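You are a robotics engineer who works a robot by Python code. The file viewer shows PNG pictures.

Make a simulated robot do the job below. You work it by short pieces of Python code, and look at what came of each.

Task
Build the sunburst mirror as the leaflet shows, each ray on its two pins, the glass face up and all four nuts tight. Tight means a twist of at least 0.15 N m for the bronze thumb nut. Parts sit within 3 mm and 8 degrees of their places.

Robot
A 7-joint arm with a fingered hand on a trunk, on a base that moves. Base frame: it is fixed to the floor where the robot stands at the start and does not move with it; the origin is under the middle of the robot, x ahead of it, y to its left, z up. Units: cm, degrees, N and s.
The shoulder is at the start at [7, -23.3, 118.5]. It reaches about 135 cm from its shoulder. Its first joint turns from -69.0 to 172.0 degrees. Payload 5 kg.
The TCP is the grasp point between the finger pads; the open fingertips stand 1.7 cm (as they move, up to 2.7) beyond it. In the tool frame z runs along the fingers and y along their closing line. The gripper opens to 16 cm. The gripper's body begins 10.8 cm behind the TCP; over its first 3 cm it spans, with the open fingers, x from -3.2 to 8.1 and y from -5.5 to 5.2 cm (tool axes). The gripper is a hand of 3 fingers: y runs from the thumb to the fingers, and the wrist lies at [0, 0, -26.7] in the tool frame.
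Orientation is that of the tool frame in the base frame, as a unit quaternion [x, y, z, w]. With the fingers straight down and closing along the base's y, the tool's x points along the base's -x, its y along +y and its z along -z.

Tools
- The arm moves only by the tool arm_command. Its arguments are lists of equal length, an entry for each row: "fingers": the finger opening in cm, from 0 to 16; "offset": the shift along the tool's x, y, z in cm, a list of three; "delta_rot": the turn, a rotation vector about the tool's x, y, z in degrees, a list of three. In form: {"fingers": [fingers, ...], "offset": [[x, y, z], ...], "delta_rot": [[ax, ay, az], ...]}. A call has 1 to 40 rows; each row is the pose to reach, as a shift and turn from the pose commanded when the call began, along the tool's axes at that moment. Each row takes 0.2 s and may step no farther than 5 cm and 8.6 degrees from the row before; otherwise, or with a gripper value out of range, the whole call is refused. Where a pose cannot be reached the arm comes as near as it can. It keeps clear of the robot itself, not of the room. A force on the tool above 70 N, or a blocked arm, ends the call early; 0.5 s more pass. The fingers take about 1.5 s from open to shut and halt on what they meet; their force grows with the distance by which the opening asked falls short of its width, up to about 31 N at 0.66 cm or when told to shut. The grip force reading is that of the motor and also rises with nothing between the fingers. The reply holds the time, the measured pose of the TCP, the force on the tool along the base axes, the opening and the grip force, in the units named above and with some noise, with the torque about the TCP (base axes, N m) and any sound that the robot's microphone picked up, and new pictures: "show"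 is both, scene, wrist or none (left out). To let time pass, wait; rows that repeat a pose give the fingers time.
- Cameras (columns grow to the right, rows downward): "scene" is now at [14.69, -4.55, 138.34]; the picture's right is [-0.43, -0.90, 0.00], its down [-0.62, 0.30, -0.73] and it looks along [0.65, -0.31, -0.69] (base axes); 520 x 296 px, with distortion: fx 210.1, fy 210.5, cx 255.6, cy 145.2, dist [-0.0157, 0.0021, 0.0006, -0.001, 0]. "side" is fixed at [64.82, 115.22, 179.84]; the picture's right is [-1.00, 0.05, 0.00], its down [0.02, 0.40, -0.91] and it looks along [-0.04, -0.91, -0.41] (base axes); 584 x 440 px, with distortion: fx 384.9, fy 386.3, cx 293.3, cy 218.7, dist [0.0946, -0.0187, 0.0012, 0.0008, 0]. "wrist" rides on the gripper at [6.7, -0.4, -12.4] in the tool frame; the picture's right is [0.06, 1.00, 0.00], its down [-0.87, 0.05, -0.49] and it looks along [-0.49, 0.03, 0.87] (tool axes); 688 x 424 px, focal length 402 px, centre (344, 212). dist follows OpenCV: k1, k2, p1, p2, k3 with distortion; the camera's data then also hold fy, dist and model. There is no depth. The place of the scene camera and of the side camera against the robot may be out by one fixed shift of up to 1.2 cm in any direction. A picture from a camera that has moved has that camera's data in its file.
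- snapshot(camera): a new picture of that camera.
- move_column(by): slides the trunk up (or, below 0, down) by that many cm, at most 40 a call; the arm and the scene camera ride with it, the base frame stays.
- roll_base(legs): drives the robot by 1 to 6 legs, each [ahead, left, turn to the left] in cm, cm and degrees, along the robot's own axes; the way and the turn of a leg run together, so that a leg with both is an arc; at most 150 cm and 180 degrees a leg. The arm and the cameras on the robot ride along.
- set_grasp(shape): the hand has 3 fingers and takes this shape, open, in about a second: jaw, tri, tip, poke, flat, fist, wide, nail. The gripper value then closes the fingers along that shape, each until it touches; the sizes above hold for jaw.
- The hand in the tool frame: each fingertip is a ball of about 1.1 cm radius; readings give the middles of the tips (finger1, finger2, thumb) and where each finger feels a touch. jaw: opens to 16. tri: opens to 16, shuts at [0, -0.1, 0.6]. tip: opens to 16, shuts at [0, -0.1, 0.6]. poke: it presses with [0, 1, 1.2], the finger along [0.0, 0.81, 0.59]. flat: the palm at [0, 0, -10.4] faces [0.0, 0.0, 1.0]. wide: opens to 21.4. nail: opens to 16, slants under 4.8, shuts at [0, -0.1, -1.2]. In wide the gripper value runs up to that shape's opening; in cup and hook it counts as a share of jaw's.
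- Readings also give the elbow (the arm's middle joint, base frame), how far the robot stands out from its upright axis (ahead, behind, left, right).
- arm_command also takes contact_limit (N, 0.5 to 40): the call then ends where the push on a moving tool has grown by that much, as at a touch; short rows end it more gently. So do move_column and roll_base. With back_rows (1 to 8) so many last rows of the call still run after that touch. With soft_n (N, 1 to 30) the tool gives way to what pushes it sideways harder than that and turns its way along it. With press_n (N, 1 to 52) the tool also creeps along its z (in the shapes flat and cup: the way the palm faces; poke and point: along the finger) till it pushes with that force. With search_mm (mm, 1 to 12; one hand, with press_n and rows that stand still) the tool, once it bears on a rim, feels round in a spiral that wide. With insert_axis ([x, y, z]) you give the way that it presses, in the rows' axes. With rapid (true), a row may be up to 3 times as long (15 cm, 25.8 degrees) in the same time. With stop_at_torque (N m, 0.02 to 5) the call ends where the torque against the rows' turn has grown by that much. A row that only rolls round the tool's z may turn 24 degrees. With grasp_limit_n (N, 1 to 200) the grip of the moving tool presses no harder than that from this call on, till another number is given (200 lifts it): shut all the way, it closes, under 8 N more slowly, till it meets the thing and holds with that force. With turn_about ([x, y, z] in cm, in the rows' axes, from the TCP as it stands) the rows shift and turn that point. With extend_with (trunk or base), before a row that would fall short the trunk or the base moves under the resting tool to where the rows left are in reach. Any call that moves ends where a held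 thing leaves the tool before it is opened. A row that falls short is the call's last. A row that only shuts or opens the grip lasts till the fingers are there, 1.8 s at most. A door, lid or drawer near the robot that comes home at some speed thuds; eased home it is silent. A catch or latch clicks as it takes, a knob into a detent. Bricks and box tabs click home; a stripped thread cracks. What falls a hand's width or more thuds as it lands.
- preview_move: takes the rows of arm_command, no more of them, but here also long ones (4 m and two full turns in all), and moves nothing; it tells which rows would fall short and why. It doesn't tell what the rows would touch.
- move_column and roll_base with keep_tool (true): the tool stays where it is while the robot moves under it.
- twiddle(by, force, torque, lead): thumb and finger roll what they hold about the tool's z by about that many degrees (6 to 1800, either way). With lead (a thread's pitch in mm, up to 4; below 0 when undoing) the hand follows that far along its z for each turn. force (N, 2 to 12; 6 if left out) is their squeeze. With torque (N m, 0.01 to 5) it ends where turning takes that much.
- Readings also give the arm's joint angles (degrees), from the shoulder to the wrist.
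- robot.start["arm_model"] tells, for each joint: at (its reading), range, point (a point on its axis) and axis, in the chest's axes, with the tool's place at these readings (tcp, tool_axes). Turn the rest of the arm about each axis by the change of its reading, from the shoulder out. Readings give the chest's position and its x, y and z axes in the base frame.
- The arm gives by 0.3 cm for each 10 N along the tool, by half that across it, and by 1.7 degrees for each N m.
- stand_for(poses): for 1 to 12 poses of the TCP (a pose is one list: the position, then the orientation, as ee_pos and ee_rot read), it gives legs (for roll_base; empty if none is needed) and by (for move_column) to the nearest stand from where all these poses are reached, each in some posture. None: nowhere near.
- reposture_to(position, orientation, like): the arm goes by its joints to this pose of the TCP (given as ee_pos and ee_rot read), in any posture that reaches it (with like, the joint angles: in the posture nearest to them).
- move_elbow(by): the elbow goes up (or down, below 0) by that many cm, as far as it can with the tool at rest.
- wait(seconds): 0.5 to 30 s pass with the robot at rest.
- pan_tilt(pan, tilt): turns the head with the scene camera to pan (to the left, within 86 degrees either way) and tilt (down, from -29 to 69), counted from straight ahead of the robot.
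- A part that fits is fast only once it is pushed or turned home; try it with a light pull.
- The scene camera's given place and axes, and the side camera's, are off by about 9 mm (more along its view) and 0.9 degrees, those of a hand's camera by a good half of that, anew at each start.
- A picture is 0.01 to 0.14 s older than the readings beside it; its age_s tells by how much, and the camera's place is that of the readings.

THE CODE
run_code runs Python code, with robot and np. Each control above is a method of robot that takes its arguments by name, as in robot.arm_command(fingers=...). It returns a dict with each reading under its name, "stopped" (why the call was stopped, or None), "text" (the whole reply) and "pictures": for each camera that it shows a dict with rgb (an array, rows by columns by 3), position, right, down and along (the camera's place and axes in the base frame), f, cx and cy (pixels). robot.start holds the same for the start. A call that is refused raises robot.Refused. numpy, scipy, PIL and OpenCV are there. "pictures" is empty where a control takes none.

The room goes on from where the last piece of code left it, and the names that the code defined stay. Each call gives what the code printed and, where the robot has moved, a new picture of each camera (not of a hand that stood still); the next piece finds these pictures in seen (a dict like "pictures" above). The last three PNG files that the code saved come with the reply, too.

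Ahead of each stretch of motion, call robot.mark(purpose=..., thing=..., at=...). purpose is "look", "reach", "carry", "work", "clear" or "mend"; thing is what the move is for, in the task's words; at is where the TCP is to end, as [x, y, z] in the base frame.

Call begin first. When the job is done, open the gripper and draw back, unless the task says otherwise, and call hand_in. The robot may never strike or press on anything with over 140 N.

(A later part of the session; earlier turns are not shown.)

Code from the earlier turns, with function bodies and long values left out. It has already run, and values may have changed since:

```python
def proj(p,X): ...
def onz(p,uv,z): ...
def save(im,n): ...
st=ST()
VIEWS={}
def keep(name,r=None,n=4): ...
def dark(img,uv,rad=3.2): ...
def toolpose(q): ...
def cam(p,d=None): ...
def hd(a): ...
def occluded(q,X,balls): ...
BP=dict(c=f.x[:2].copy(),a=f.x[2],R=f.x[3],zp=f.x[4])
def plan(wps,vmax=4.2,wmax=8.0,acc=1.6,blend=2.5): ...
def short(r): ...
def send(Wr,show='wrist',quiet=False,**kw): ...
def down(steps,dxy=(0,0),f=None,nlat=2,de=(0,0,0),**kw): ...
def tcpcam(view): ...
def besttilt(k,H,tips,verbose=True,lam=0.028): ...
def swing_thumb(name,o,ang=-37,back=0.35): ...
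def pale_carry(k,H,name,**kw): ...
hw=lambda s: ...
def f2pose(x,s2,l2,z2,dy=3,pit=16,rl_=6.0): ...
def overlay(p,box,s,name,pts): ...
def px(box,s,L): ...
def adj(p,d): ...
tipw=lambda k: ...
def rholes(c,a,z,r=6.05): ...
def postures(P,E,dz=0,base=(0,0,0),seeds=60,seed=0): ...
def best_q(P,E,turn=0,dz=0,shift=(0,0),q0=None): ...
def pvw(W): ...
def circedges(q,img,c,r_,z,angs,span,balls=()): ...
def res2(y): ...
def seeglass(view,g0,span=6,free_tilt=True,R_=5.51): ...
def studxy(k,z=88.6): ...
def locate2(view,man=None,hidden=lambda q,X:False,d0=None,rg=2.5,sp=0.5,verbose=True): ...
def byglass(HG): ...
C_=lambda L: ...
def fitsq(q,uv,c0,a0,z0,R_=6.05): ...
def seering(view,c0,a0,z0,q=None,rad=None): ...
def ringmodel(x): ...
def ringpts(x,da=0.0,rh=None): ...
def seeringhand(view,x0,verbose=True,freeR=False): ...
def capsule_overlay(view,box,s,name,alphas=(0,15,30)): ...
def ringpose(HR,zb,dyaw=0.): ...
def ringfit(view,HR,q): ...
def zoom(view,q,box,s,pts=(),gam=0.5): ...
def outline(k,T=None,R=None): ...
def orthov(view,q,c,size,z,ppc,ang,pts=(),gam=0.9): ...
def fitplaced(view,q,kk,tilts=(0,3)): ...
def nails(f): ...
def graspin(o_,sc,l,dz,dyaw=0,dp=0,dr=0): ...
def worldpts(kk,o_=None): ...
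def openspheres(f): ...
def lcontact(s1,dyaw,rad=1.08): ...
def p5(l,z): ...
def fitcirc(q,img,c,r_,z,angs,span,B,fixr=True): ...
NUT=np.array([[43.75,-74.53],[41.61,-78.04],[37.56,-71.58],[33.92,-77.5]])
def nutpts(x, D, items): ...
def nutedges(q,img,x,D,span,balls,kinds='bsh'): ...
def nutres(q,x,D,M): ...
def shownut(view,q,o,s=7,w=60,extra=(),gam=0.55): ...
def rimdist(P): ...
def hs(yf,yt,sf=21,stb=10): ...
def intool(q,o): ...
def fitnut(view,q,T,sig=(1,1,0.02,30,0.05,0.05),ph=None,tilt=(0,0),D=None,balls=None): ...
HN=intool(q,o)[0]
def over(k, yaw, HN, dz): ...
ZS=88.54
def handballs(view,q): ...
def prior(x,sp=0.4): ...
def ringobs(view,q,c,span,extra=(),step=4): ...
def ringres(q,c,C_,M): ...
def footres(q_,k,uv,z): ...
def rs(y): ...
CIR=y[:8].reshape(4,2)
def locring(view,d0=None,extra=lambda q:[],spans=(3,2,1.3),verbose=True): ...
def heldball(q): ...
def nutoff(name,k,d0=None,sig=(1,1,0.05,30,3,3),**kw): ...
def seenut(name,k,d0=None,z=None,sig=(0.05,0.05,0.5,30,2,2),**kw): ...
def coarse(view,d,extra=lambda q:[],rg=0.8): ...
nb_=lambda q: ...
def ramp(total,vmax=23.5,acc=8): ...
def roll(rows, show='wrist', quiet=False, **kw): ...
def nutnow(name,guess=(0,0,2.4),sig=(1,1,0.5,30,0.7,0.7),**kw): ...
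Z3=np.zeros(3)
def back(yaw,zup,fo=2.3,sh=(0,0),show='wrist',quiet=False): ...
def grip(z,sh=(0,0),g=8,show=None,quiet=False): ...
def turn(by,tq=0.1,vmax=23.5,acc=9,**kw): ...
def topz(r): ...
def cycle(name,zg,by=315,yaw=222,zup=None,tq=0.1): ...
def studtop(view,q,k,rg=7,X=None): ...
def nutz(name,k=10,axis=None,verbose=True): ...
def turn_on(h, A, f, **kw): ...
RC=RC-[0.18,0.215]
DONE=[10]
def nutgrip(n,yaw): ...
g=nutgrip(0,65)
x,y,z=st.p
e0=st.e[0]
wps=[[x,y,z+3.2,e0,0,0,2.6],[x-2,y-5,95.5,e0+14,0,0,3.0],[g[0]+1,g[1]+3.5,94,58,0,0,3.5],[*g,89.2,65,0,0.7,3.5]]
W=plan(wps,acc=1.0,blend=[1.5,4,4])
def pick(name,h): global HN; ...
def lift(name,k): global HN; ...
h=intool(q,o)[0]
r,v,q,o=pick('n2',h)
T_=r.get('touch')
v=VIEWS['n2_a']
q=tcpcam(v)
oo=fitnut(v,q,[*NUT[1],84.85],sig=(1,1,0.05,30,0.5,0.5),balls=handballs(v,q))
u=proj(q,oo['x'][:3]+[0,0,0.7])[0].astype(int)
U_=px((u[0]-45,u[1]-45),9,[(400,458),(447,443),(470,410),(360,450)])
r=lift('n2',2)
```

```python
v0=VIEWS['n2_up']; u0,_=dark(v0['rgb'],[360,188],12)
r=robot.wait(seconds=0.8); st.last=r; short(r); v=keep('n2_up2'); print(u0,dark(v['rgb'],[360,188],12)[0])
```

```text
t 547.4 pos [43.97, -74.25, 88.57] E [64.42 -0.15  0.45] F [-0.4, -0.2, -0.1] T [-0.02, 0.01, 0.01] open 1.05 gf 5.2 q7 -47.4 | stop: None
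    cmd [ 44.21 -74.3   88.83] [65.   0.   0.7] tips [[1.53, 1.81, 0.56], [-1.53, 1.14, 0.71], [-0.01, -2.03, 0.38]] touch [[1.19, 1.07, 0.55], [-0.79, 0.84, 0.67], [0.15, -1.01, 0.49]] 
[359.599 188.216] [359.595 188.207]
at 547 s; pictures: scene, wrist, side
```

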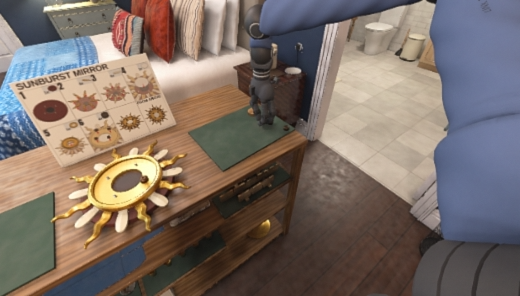

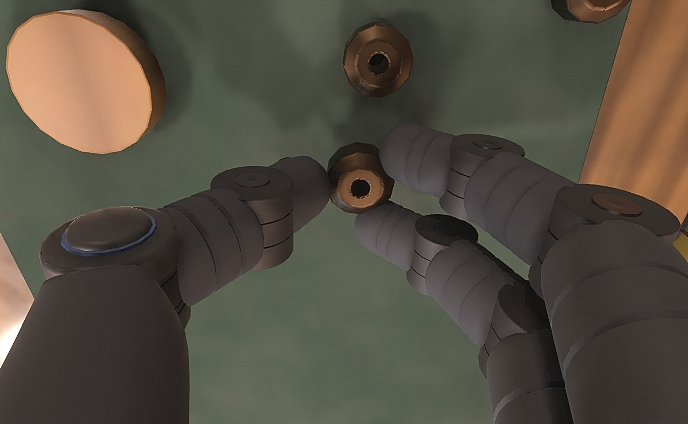

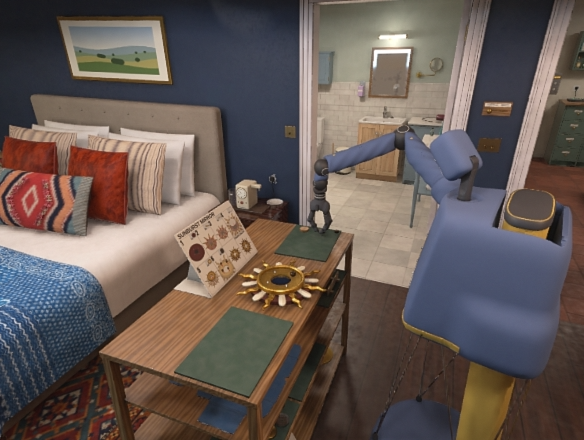

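```python
HN=np.array([0.2,0.145,1.85])
def carry(name,k,yaw,dz=3.0):
    T_=over(k,yaw,HN,dz); e0=st.e[0]; dv=(T_[:2]-st.p[:2]); dv/=np.linalg.norm(dv)
    wps=[[*(st.p[:2]+1.5*dv),92.5,e0+0.06*(yaw-e0),0,0,0],[*(T_[:2]-5*dv),95.5,yaw-0.1*(yaw-e0),0,0,0],[*T_,yaw,0,0,0]]
    W=plan(wps,acc=0.8,blend=4); print(len(W))
    if pvw(W):
        r=send(W); keep(name); return r
def nbs(q): return heldball(q)+[(studxy(k_,88.7),1.7) for k_ in DONE]
def nutoff(name,k,d0=None,sig=(1,1,0.05,30,3,3),**kw):
    v=VIEWS[name]; d0=coarse(v,np.zeros(6),nbs,rg=0.56) if d0 is None else d0; d,q=locring(v,d0,nbs,**kw); P,R=toolpose(q); o=fitnut(v,q,P+R.apply(HN),sig=sig); off=o['x'][:3]-studxy(k,ZS); h,t=intool(q,o); dev={}
    for s in(2,6,10,14):
        X=studxy(s,ZS); u=proj(q,X)[0]
        if s in DONE or (X-q['position'])@q['along']<3 or not(12<u[0]<676 and 12<u[1]<412) or occluded(q,X,handballs(v,q) if s!=k else [(o['x'][:3],1.3)]): continue
        u,sc=studtop(v,q,s,6)
        if sc>25: dev[s]=(onz(q,[u],ZS)[0]-X)[:2].round(2)
    print('nut',o['x'].round(2),o['sc'],'tool',h.round(2),t.round(1),'OFF',off.round(3),'studs',dev); return q,o,off
r=carry('n2_hover',2,205); q,o,off=nutoff('n2_hover',2)
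def footview(name,q,k):
    v=VIEWS[name]; pts=[np.r_[studxy(k)[:2]+0.3*hd(a),CIR[0,1]] for a in range(0,360,20)]+[np.r_[studxy(k)[:2]+0.2*hd(a),ZS] for a in range(0,360,30)]; u=proj(q,studxy(k,88.1))[0].astype(int)
    box=(u[0]-22,u[1]-22,u[0]+22,u[1]+22); print(box); save(zoom(v,q,box,16,pts=pts,gam=0.8),'a.png')
footview('n2_hover',q,2)
```

```text
23
preview: every row is in reach
t 552.4 pos [71.14, -24.25, 93.13] E [204.6   0.    0. ] F [0.0, 0.1, 0.1] T [0.01, 0.02, -0.01] open 1.04 gf 4.4 q7 -142.5 | stop: None
    cmd [ 71.05 -24.37  93.39] [205.   0.   0.] tips [[1.53, 1.81, 0.56], [-1.53, 1.14, 0.71], [-0.01, -2.03, 0.38]] touch [[1.11, 1.13, 0.6], [-0.78, 0.73, 0.63], [0.09, -0.99, 0.65]] 
locring [-0.08 -0.12 -0.03 -0.05  0.08 -0.05] 176 med 0.15 inl 162
nut [ 71.4  -24.22  91.22  32.21   0.94   1.15] 78 tool [0.24 0.15 1.86] [-0.7 -1.5] OFF [0.105 0.199 2.679] studs {}
(np.int64(336), np.int64(125), np.int64(380), np.int64(169))
at 552 s; pictures: scene, wrist, side, a.png
```

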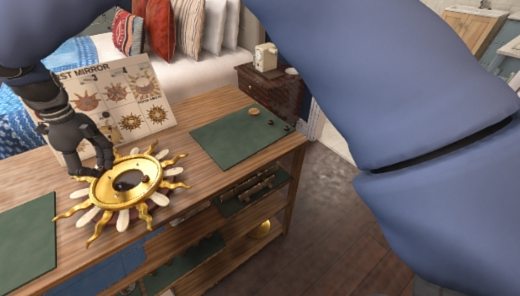

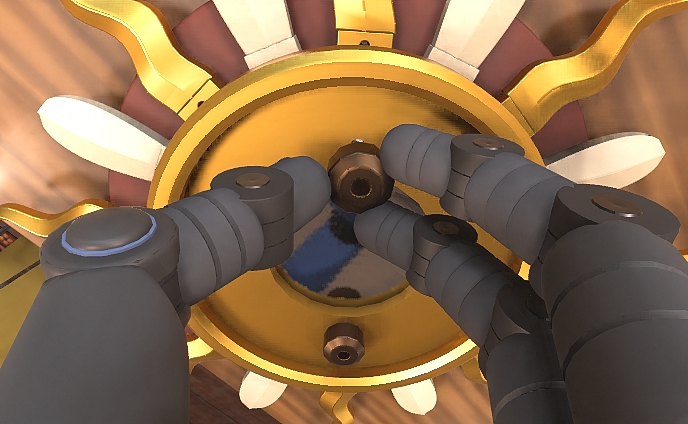

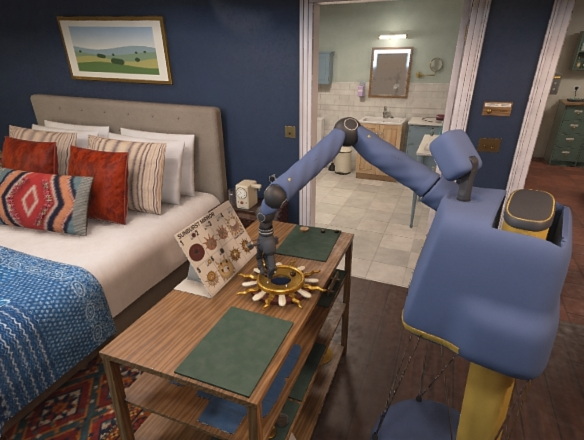

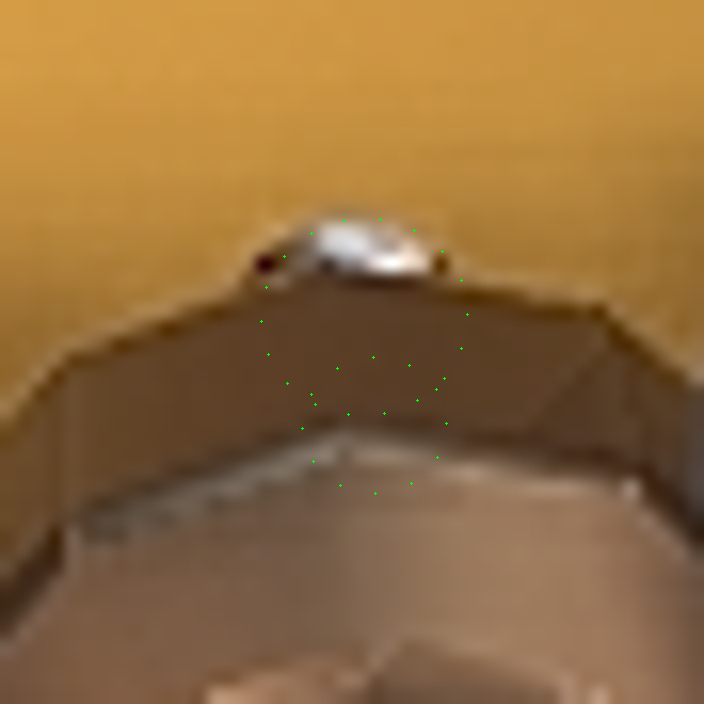

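```python
v=VIEWS['n2_hover']; save(zoom(v,q,(305,305,385,385),10,gam=0.7),'b.png')
def lower(name,k,off,d):
    global HN
    D_=off[2]-0.6; r=down(np.array([0.25,0.35,0.27,0.13])*D_,dxy=-off[:2]+0.035*hd(st.e[0])); keep(name); q,o,off=nutoff(name,k,d); return q,o,off
def seat(name,k,off,d):
    r=down([off[2]-0.4,0.15,0.12,0.1,0.1,0.1,0.1,0.1],dxy=-off[:2]+0.035*hd(st.e[0]),contact_limit=2.5); keep(name); q,o,off=nutoff(name,k,d,sig=(1,1,0.2,30,6,6)); save(shownut(VIEWS[name],q,o,6,70,gam=0.7),'a.png'); return q,o,off
HN=intool(q,o)[0]
q,o,off=lower('n2_low',2,off,v['d'])
if np.linalg.norm(off[:2]-0.035*hd(st.e[0]))<0.14: q,o,off=seat('n2_on',2,off,VIEWS['n2_low']['d'])
```

```text
t 553.5 pos [71.04, -24.45, 90.96] E [204.49   0.     0.  ] F [-0.2, 0.3, -0.5] T [-0.02, 0.01, -0.03] open 1.04 gf 4.8 q7 -142.3 | stop: None
    cmd [ 70.91 -24.59  91.31] [205.   0.   0.] tips [[1.53, 1.81, 0.56], [-1.53, 1.14, 0.71], [-0.01, -2.03, 0.38]] touch [[1.08, 1.06, 0.66], [-0.81, 0.68, 0.71], [0.16, -1.04, 0.59]] 
locring [-0.08 -0.1  -0.   -0.04 -0.01  0.08] 175 med 0.14 inl 162
nut [ 71.29 -24.52  89.18  31.11   0.72   1.61] 76 tool [0.22 0.14 1.85] [-1.2 -1.4] OFF [-0.004 -0.098  0.642] studs {}
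t 555.0 pos [70.98, -24.45, 90.53] E [204.49  -0.02   0.11] F [-0.9, 0.5, -1.0] T [0.01, -0.04, -0.04] open 1.05 gf 4.1 q7 -142.2 | stop: stopped in row 5: the force on the tool changed by as much as was asked; the commanded pose now lies on the row's line, as far along as the tool got
    cmd [ 70.88 -24.5   90.53] [205.   0.   0.] tips [[1.5, 1.75, 0.6], [-1.42, 0.85, 0.62], [0.06, -1.96, 0.42]] touch [[1.07, 1.09, 1.02], [-0.86, 0.46, 0.78], [0.15, -1.02, 0.66]] 
locring [ 0.05 -0.12  0.   -0.01 -0.02 -0.03] 148 med 0.14 inl 139
nut [ 71.16 -24.45  88.17   1.88   3.87   4.73] 74 tool [0.15 0.05 2.31] [-2.8 -5.6] OFF [-0.133 -0.027 -0.366] studs {}
at 555 s; pictures: scene, wrist, side, b.png, a.png
```

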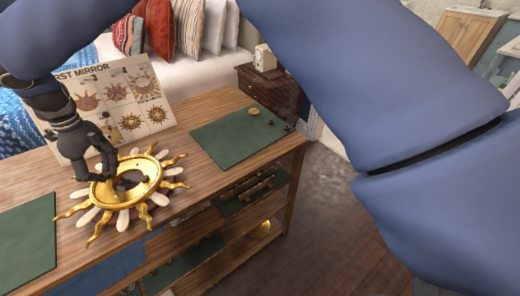

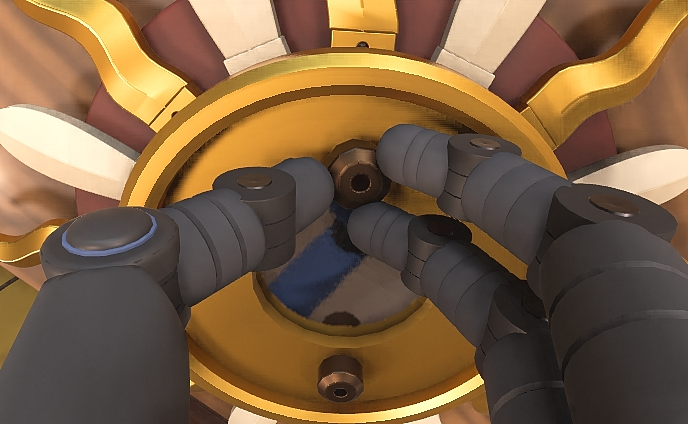

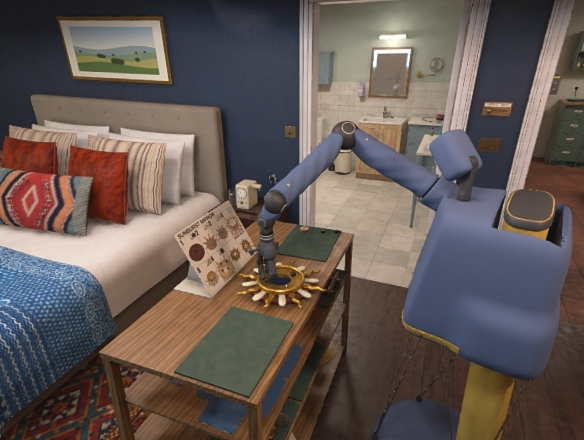

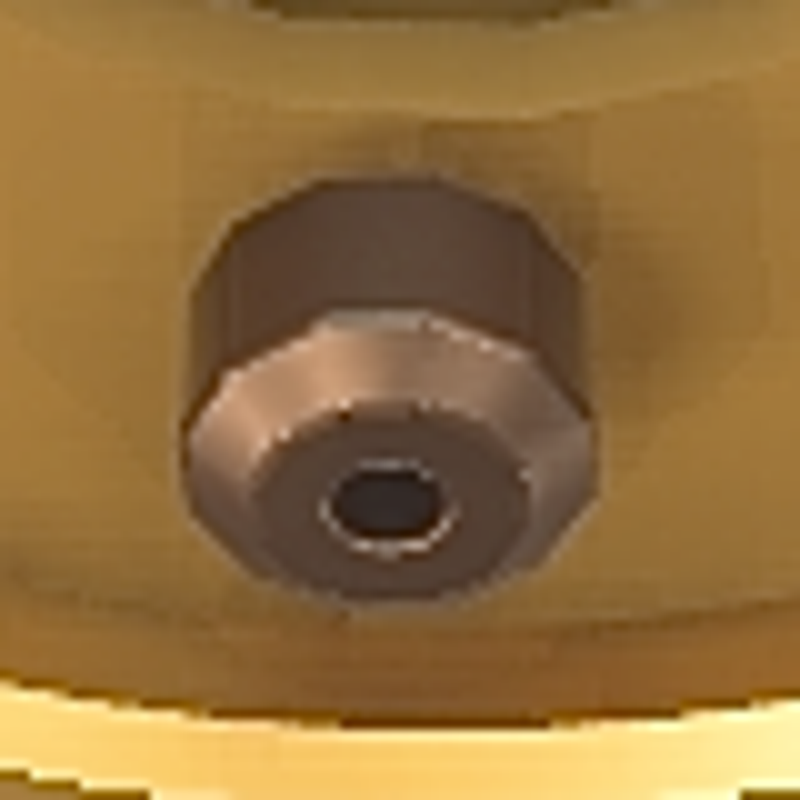

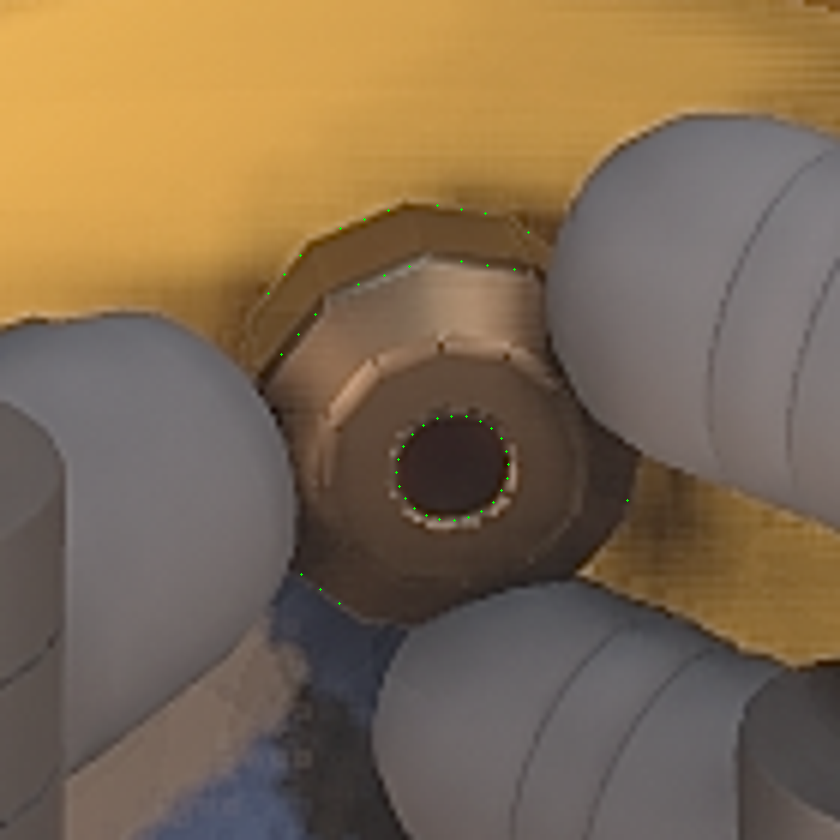

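```python
v=VIEWS['n2_on']; q=cam(v,v['d'])
for sg in((1,1,1,30,15,15),(0.05,0.05,1,30,15,15),(0.05,0.05,1,30,0.3,0.3)):
    o=fitnut(v,q,studxy(2,88.25),sig=sg,tilt=[(0,0),(4,4)] if sg[4]>1 else (0,0)); print(o['x'].round(2),o['sc'],len(o['M']),(o['x'][:3]-studxy(2,ZS)).round(2),intool(q,o))
print(toolpose(q)[0])
save(np.hstack([zoom(VIEWS[k],None,(305,125,415,235),6,gam=0.6) for k in('n2_low','n2_on')]),'a.png')
print(st.last['text'])
```

```text
[ 71.19 -24.41  88.29  34.56   4.22   5.16] 76 45 [-0.1   0.01 -0.25] (array([0.198, 0.031, 2.192]), array([-3.044, -6.089]))
[ 71.18 -24.42  88.24  34.57   4.21   5.  ] 77 46 [-0.11 -0.   -0.3 ] (array([0.179, 0.035, 2.239]), array([-2.902, -6.013]))
[ 71.24 -24.5   88.21   5.67   1.2    1.89] 59 48 [-0.05 -0.08 -0.33] (array([0.2  , 0.131, 2.27 ]), array([-1.326, -1.994]))
[ 70.994 -24.461  90.481]
t: 555.0
ee_pos: [70.98, -24.45, 90.53]
ee_rot: [0.977, 0.212, 0.0, 0.001]
ft_force: [-0.9, 0.5, -1.0]
wrist_torque: [0.01, -0.04, -0.04]
opening: 1.05
grasp_force: 4.1
shape: tip
fingertips: [[1.5, 1.75, 0.6], [-1.42, 0.85, 0.62], [0.06, -1.96, 0.42]]
touch: [[1.07, 1.09, 1.02], [-0.86, 0.46, 0.78], [0.15, -1.02, 0.66]]
joint angles: [120.7, -4.2, -122.4, 92.4, -54.1, 28.9, -142.2]
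elbow: [36.98, -45.04, 145.73]
joints allow a turn about the tool's z of: [320.0, -40.0]
trunk travel left (down, up): [-58.0, 36.0]
robot x, y, heading: [0.44, -0.04, -34.7]
stands out: [79.6, 28.0, 28.8, 30.8]
chest position: [0.54, -0.35, 118.93]
chest axes: [[0.821, -0.5709, -0.0047], [0.5709, 0.821, 0.0009], [0.0033, -0.0034, 1.0]]
head pan, tilt: [-25.6, 43.2]
stops so far: 1, the hardest at 128 N
stopped in row 5: the force on the tool changed by as much as was asked; the commanded pose now lies on the row's line, as far along as the tool got
at 555 s; pictures: a.png
```

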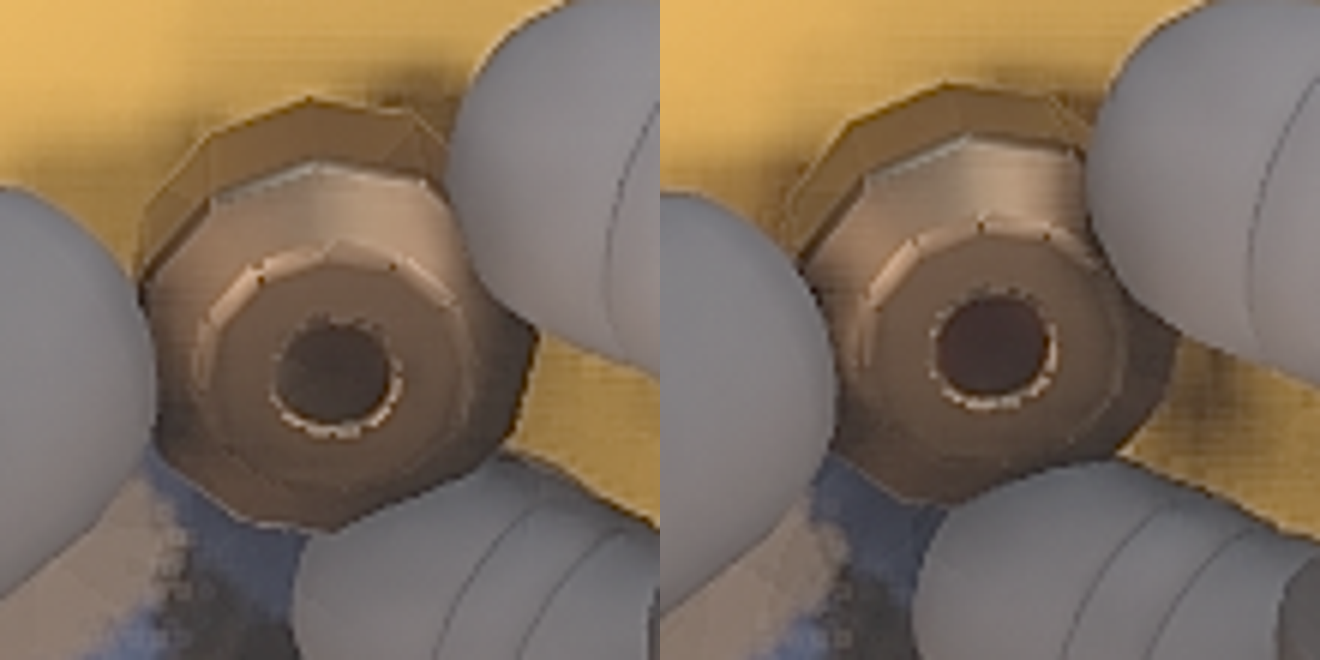

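```python
robot.mark(purpose='work',thing='bronze thumb nut',at=list(studxy(2,90.3)))
r=roll([(Z3,0,2.3)]); v=keep('n2_rel'); d,q=locring(v,VIEWS['n2_on']['d'],nbs)
o=fitnut(v,q,studxy(2,88.25),sig=(1,1,1,30,15,15),tilt=[(0,0),(4,4)],balls=handballs(v,q)); print(o['x'].round(2),o['sc'],len(o['M']),(o['x'][:3]-studxy(2,ZS)).round(2),intool(q,o)); save(shownut(v,q,o,6,70,gam=0.7),'a.png')
```

```text
t 556.2 pos [70.98, -24.49, 90.52] E [204.49   0.     0.  ] F [0.0, -0.9, 0.2] T [-0.02, 0.0, 0.02] open 2.31 gf 0.0 q7 -142.2 | stop: None
    cmd [ 70.88 -24.5   90.53] [205.   0.   0.] tips [[1.51, 2.2, 0.62], [-1.47, 2.19, 0.62], [-0.02, -2.3, 0.51]] touch None 
    mean [-0.34, 0.24, 0.02] q [120.7, -4.2, -122.4, 92.4, -54.1, 28.9, -142.2]
locring [-0.02 -0.23 -0.   -0.04 -0.    0.  ] 166 med 0.14 inl 153
[ 71.24 -24.41  88.3   28.81   0.22   0.33] 90 68 [-0.05  0.01 -0.24] (array([0.252, 0.014, 2.205]), array([-0.407, -0.446]))
at 556 s; pictures: scene, wrist, side, a.png
```

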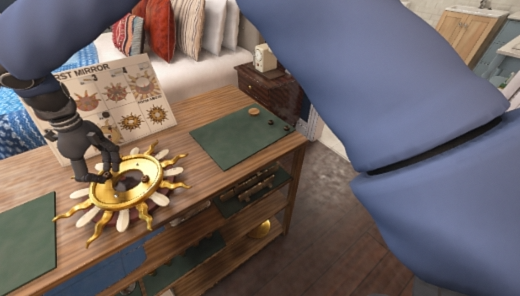

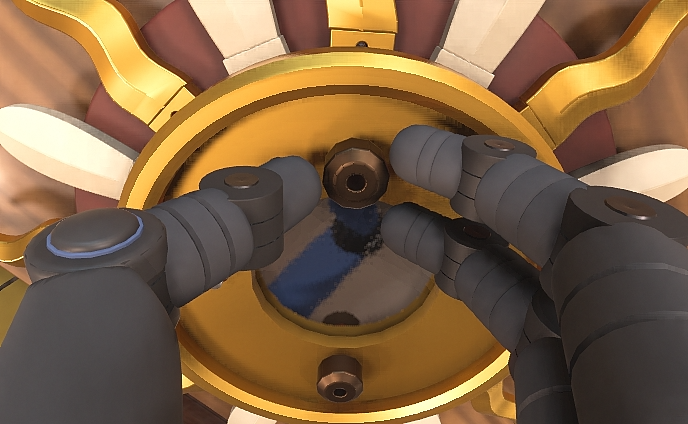

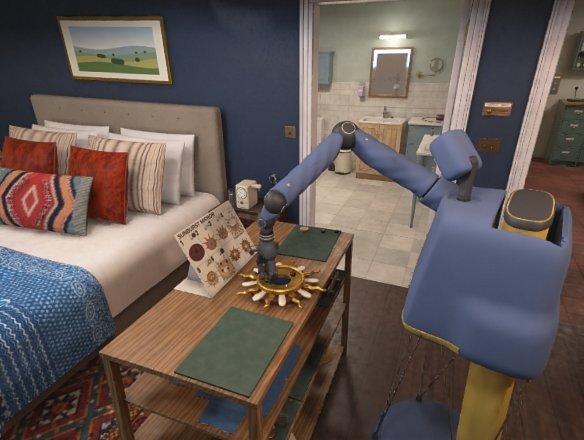

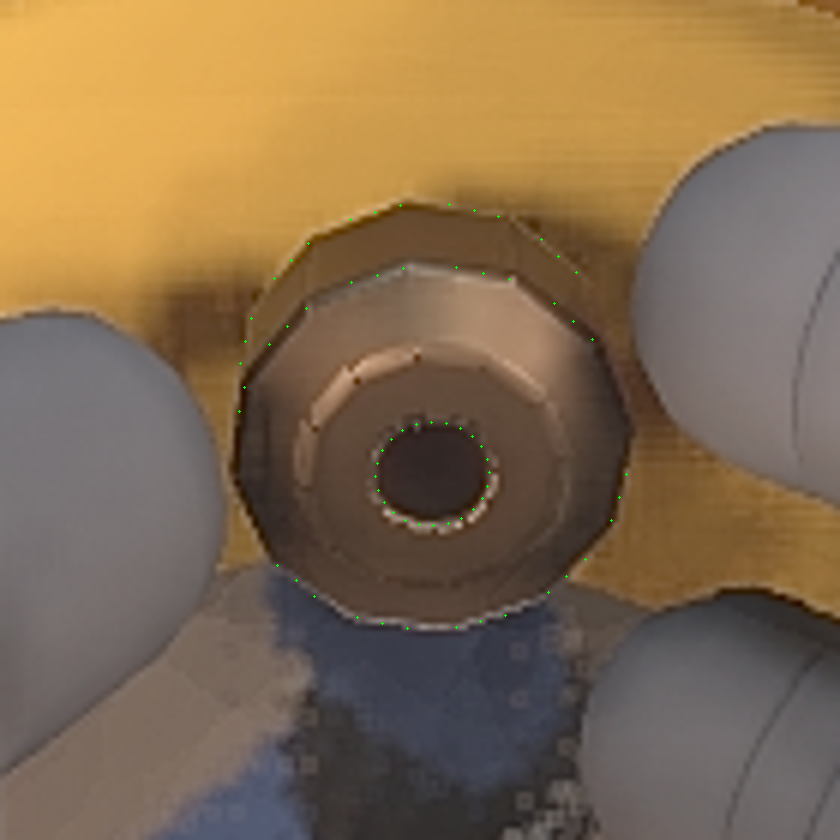

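```python
def grip(z,sh=(0,0),g=8,f=0.5,show=None,quiet=False):
    s=np.array([*sh,z-st.p[2]]); return roll([(s,0,st.f),(s,0,f),(s,0,f)],grasp_limit_n=g,show=show,quiet=quiet)
def turn(by,tq=0.1,vmax=23.5,acc=9,dz=0,**kw): return roll([(Z3,a,st.f) for a in ramp(by,vmax,acc)],stop_at_torque=tq,**kw)
sh=st.R.apply([0.3,-0.08,0])[:2]
r=grip(90.45,sh,show='wrist'); keep('n2_g1'); q,o,h=nutnow('n2_g1',(0,0.1,2.15)); print(topz(r)); ph=o['x'][3]; y0=st.e[0]
if abs(h[0])<0.17:
    r=turn(300); keep('n2_s1'); q,o,h=nutnow('n2_s1',(0,0.05,2.3)); print('  top edge %.2f'%topz(r),'turned %.0f'%(y0-st.e[0]),'slip mod 30: %.1f'%((o['x'][3]-ph+(y0-st.e[0])+15)%30-15)); nutz('n2_s1',2)
```

```text
t 557.7 pos [71.15, -24.45, 90.52] E [204.49   0.     0.  ] F [-0.2, 2.4, 1.6] T [0.01, 0.02, -0.06] open 1.4 gf 8.1 q7 -142.3 | stop: None
    cmd [ 71.12 -24.31  90.45] [205.   0.   0.] tips [[1.51, 1.49, 0.54], [-1.48, 1.49, 0.52], [0.02, -1.91, 0.46]] touch [[1.0, 0.83, 0.93], [-0.8, 1.13, 0.95], [-0.22, -0.99, 0.93]] 
    mean [-0.83, 1.33, 0.62] q [120.5, -4.4, -122.4, 92.0, -54.1, 29.0, -142.3]
nut [ 71.11 -24.58  88.29   4.     0.42   0.85] 69 44 tool [-0.086  0.103  2.227]
89.58333333333333
t 561.4 pos [71.07, -24.45, 90.69] E [-95.19  -0.49   0.02] F [-1.7, 0.2, 4.3] T [-0.02, 0.1, 0.0] open 1.16 gf 4.8 q7 150.8 | stop: None
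    cmd [ 71.12 -24.31  90.45] [-95.   0.  -0.] tips [[1.59, 1.23, 0.53], [-1.52, 1.34, 0.49], [-0.06, -1.65, 0.35]] touch [[0.78, 0.77, 1.21], [-1.07, 0.78, 1.21], [0.06, -1.11, 1.19]] 
    mean None q [111.9, -0.9, -110.3, 89.7, -69.9, 21.5, 150.8]
nut [ 71.12 -24.67  88.    24.28   0.24   0.67] 60 41 tool [-0.19   0.07   2.692]
  top edge 89.49 turned 300 slip mod 30: -9.7
   n2_s1 d [ 0.25 -0.12  0.01  0.09  0.06 -0.02] gap by ray 0.54 by size 0.33 nut xy [ 71.25 -24.53] studs {}
at 561 s; pictures: scene, wrist, side
```

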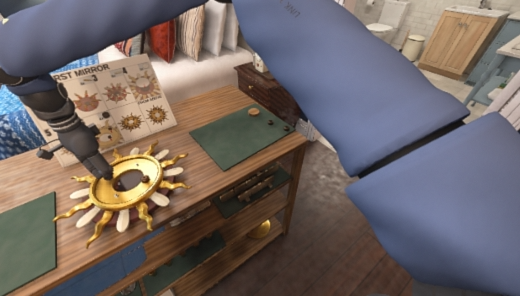

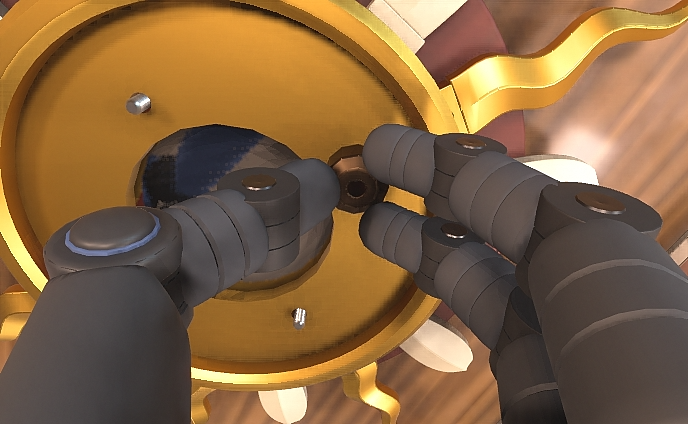

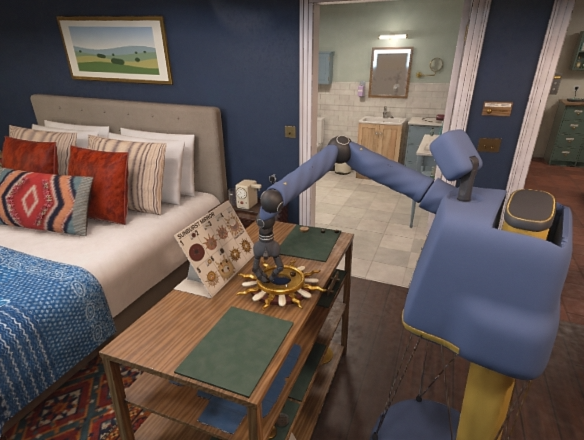

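```python
DONE=[10,2]
def fetch(name,n,yaw):
    robot.mark(purpose='clear',thing='bronze thumb nut',at=[st.p[0],st.p[1],93.5])
    x,y,z=st.p; e0=st.e[0]; g=nutgrip(n,yaw); dv=g-st.p[:2]; dv/=np.linalg.norm(dv)
    r=roll([(np.array([0,0,0.25]),0,2.2)],show=None,quiet=True)
    wps=[[x,y,z+3.2,e0+0.03*(yaw-e0),0,0,2.6],[x+5*dv[0],y+5*dv[1],95.5,e0+0.14*(yaw-e0),0,0,3.0],[*(g-3.5*dv),94,yaw-0.08*(yaw-e0),0,0,3.5],[*g,89.2,yaw,0,0.7,3.5]]
    W=plan(wps,acc=1.0,blend=[1.5,4,4]); print(len(W))
    if pvw(W):
        robot.mark(purpose='reach',thing='bronze thumb nut',at=[*g,86.8])
        r=send(W); v=keep(name); q=tcpcam(v); o=fitnut(v,q,[*NUT[n],84.87],sig=(1,1,0.05,30,0.5,0.5),balls=handballs(v,q)); print(o['x'].round(2),o['sc'],intool(q,o)); save(shownut(v,q,o,6,75),'a.png'); return q,o
q,o=fetch('n3_a',1,68)
```

```text
25
preview: every row is in reach
t 568.2 pos [41.69, -77.63, 89.32] E [67.57  0.09  0.48] F [0.1, -0.8, -0.2] T [-0.02, 0.01, 0.05] open 3.58 gf 0.1 q7 -53.7 | stop: None
    cmd [ 41.82 -77.74  89.2 ] [68.   0.   0.7] tips [[1.48, 2.78, 0.58], [-1.5, 2.8, 0.59], [0.03, -3.03, 0.55]] touch None 
[ 41.69 -77.74  84.99   4.15   0.09  -0.02] 108 (array([ 0.095, -0.075,  4.333]), array([-0.189, -0.463]))
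at 568 s; pictures: scene, wrist, side, a.png
```

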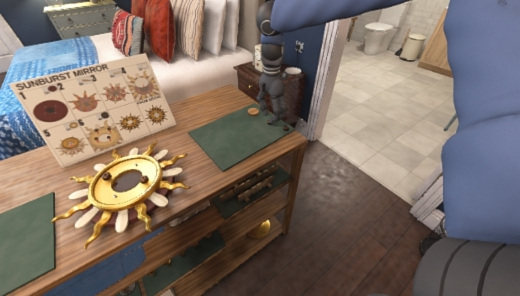

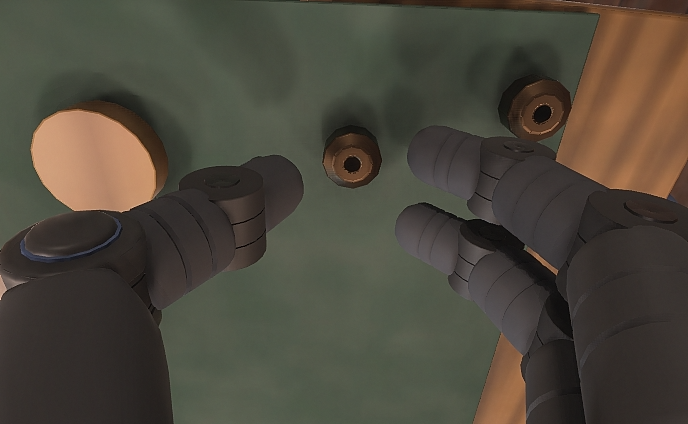

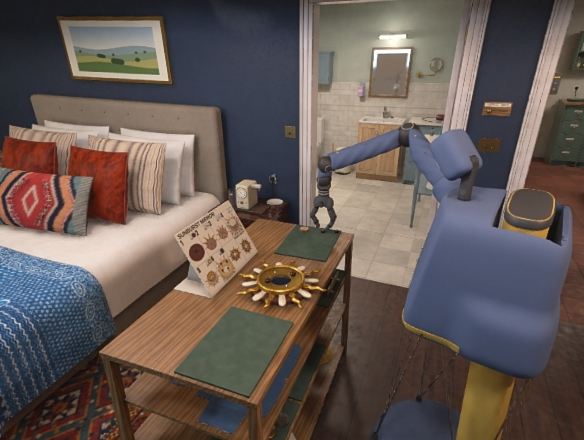

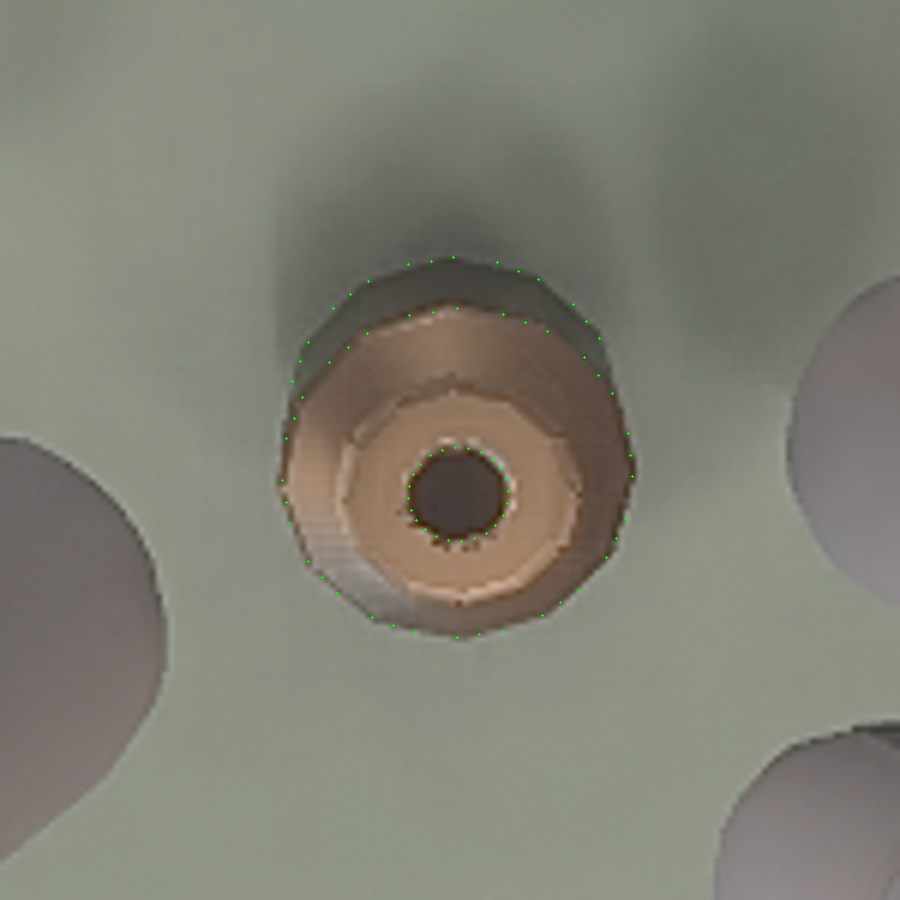

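```python
h=intool(q,o)[0]; h[0]-=0.02
r,v,q,o=pick('n3',h)
if r['grasp_force']>3 and abs(intool(q,o)[0][0])<0.3: r=lift('n3',6)
```

```text
t 569.2 pos [41.85, -77.87, 87.0] E [67.82 -0.03  0.25] F [0.9, 0.4, 0.3] T [0.01, -0.01, -0.03] open 3.58 gf 0.0 q7 -54.5 | stop: None
    cmd [ 41.99 -77.92  86.77] [68.   0.   0.7] tips [[1.48, 2.78, 0.58], [-1.5, 2.8, 0.59], [0.03, -3.03, 0.55]] touch None 
t 571.2 pos [41.92, -77.75, 86.82] E [67.82 -0.03  0.25] F [0.8, -1.2, 2.3] T [-0.02, 0.02, 0.03] open 1.39 gf 5.0 q7 -54.4 | stop: None
    cmd [ 41.99 -77.92  86.82] [68.   0.   0.7] tips [[1.49, 1.69, 0.61], [-1.52, 1.55, 0.56], [-0.01, -1.94, 0.51]] touch [[0.91, 1.1, 0.62], [-0.91, 1.04, 0.61], [-0.05, -0.98, 0.44]] 
[ 41.72 -77.61  84.92  12.44   1.02  -0.3 ] 78 (array([-0.057,  0.233,  1.9  ]), array([-1.027, -0.145]))
t 572.3 pos [41.71, -77.87, 88.55] E [67.67  0.06  0.32] F [-1.1, 0.2, 0.0] T [-0.01, -0.01, -0.03] open 1.36 gf 4.8 q7 -54.8 | stop: None
    cmd [ 41.99 -77.92  88.82] [68.   0.   0.7] tips [[1.49, 1.69, 0.61], [-1.52, 1.55, 0.56], [-0.01, -1.94, 0.51]] touch [[0.92, 1.06, 0.57], [-0.98, 0.97, 0.59], [-0.02, -0.91, 0.54]] 
[ 41.49 -77.77  86.69 -15.35   1.07  -0.01] 85 48 (array([-0.012,  0.235,  1.862]), array([-1.06 ,  0.078]))
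at 572 s; pictures: scene, wrist, side, a.png
```

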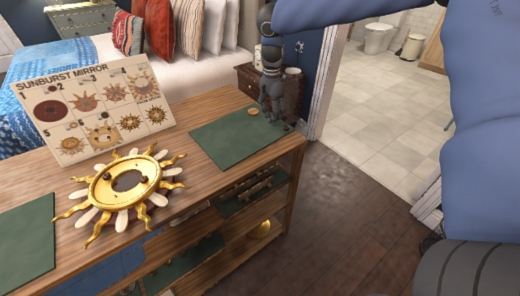

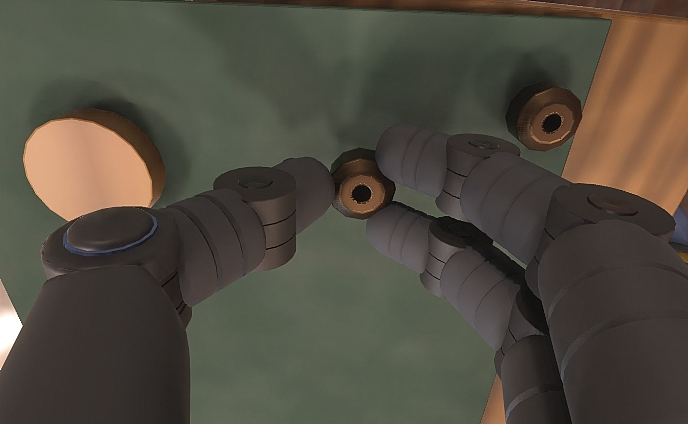

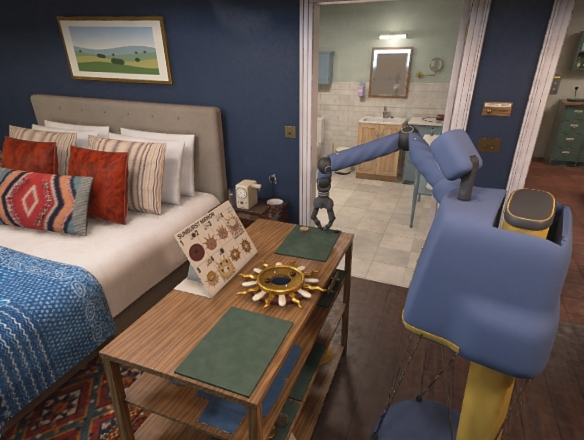

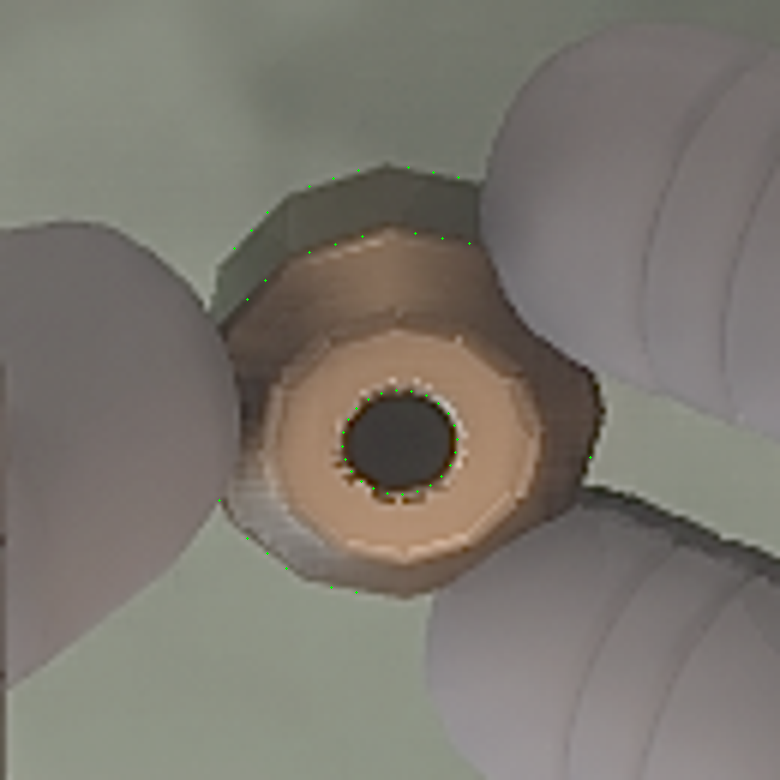

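```python
r=carry('n3_hover',6,125,dz=3.2); q,o,off=nutoff('n3_hover',6); footview('n3_hover',q,6)
```

```text
21
preview: every row is in reach
t 577.6 pos [63.41, -21.22, 93.2] E [124.72  -0.05  -0.1 ] F [0.9, 0.2, -0.5] T [-0.02, 0.01, -0.02] open 1.35 gf 4.7 q7 -58.0 | stop: None
    cmd [ 63.47 -21.31  93.6 ] [125.   0.   0.] tips [[1.49, 1.69, 0.61], [-1.52, 1.55, 0.56], [-0.05, -1.79, 0.45]] touch [[0.89, 1.15, 0.58], [-0.96, 1.04, 0.54], [-0.02, -0.87, 0.58]] 
locring [-0.06  0.24 -0.    0.03  0.04  0.03] 104 med 0.14 inl 94
nut [ 63.16 -21.28  91.29   9.88   1.09   0.48] 66 tool [-0.05  0.24  1.95] [-1.  -0.4] OFF [-0.109  0.158  2.749] studs {}
(np.int64(335), np.int64(122), np.int64(379), np.int64(166))
at 578 s; pictures: scene, wrist, side, a.png
```

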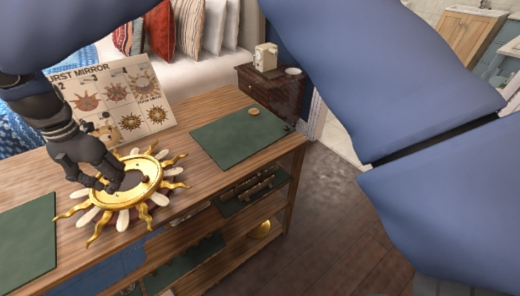

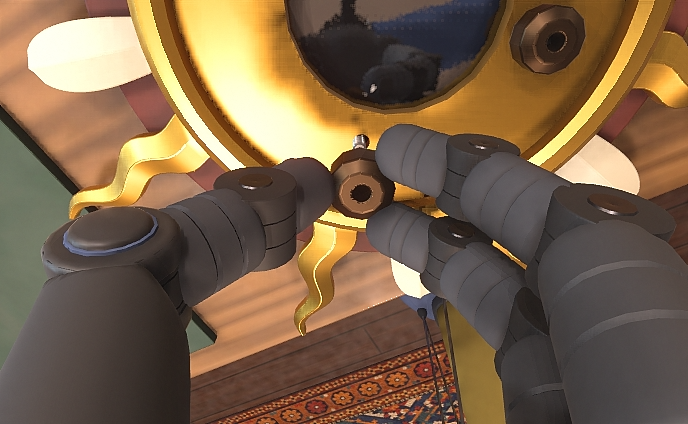

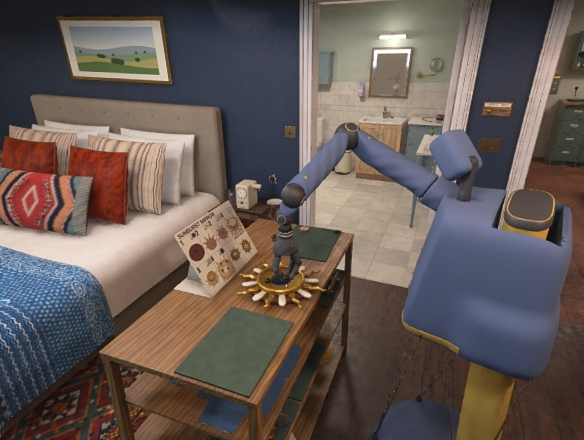

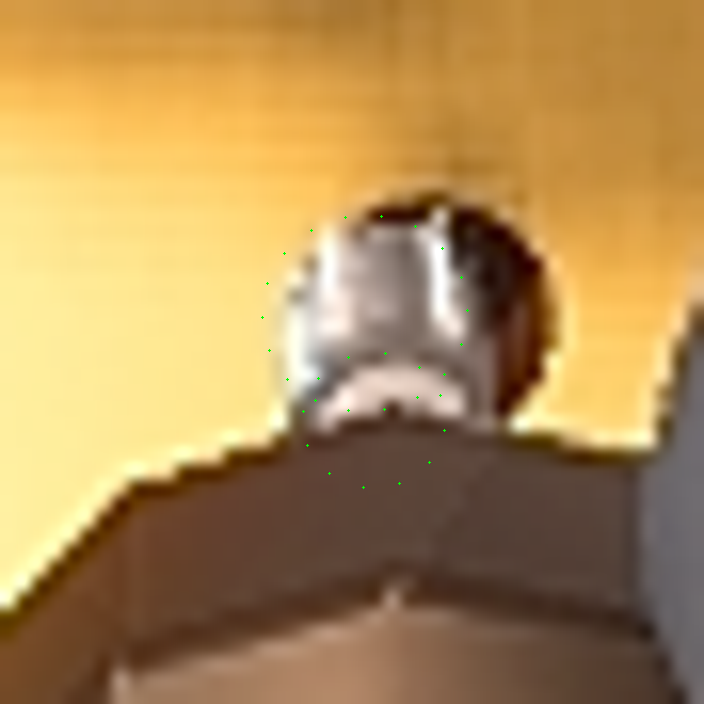

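```python
BIAS=np.array([-0.062,-0.013,0]); HN=np.array([-0.03,0.24,1.88])
q,o,off=lower('n3_low',6,off-BIAS,VIEWS['n3_hover']['d']); off=off-BIAS; print(off)
if np.linalg.norm(off[:2]-0.035*hd(st.e[0]))<0.16: q,o,off=seat('n3_on',6,off,VIEWS['n3_low']['d'])
```

```text
t 578.7 pos [63.6, -21.51, 91.08] E [124.72  -0.05  -0.1 ] F [-0.7, -0.6, 0.3] T [0.04, 0.0, 0.0] open 1.35 gf 4.7 q7 -58.1 | stop: None
    cmd [ 63.5  -21.46  91.45] [125.   0.   0.] tips [[1.49, 1.69, 0.61], [-1.52, 1.55, 0.56], [-0.05, -1.79, 0.45]] touch [[0.98, 1.09, 0.59], [-0.92, 1.04, 0.64], [0.01, -0.94, 0.57]] 
locring [ 0.04  0.32 -0.01 -0.07  0.09 -0.01] 93 med 0.17 inl 79
nut [ 63.23 -21.49  89.17   8.31   1.81   0.83] 65 tool [-0.05  0.23  1.92] [-1.7 -0.5] OFF [-0.037 -0.051  0.633] studs {}
[ 0.025 -0.038  0.633]
t 580.1 pos [63.49, -21.48, 90.63] E [124.72  -0.05  -0.1 ] F [-1.1, 0.5, 0.9] T [0.02, 0.05, -0.02] open 1.21 gf 4.9 q7 -58.0 | stop: stopped in row 5: the force on the tool changed by as much as was asked; the commanded pose now lies on the row's line, as far along as the tool got
    cmd [ 63.45 -21.39  90.63] [125.   0.   0.] tips [[1.45, 1.47, 0.61], [-1.43, 1.57, 0.63], [0.03, -1.62, 0.44]] touch [[1.05, 0.84, 0.98], [-1.03, 0.95, 0.98], [-0.04, -0.79, 0.92]] 
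locring [ 0.1   0.2  -0.01  0.02  0.1  -0.02] 93 med 0.16 inl 77
nut [ 63.16 -21.41  88.17   9.76   1.14   0.68] 57 tool [-0.12  0.28  2.46] [-1.1 -0.1] OFF [-0.111  0.033 -0.366] studs {}
at 580 s; pictures: scene, wrist, side, a.png
```

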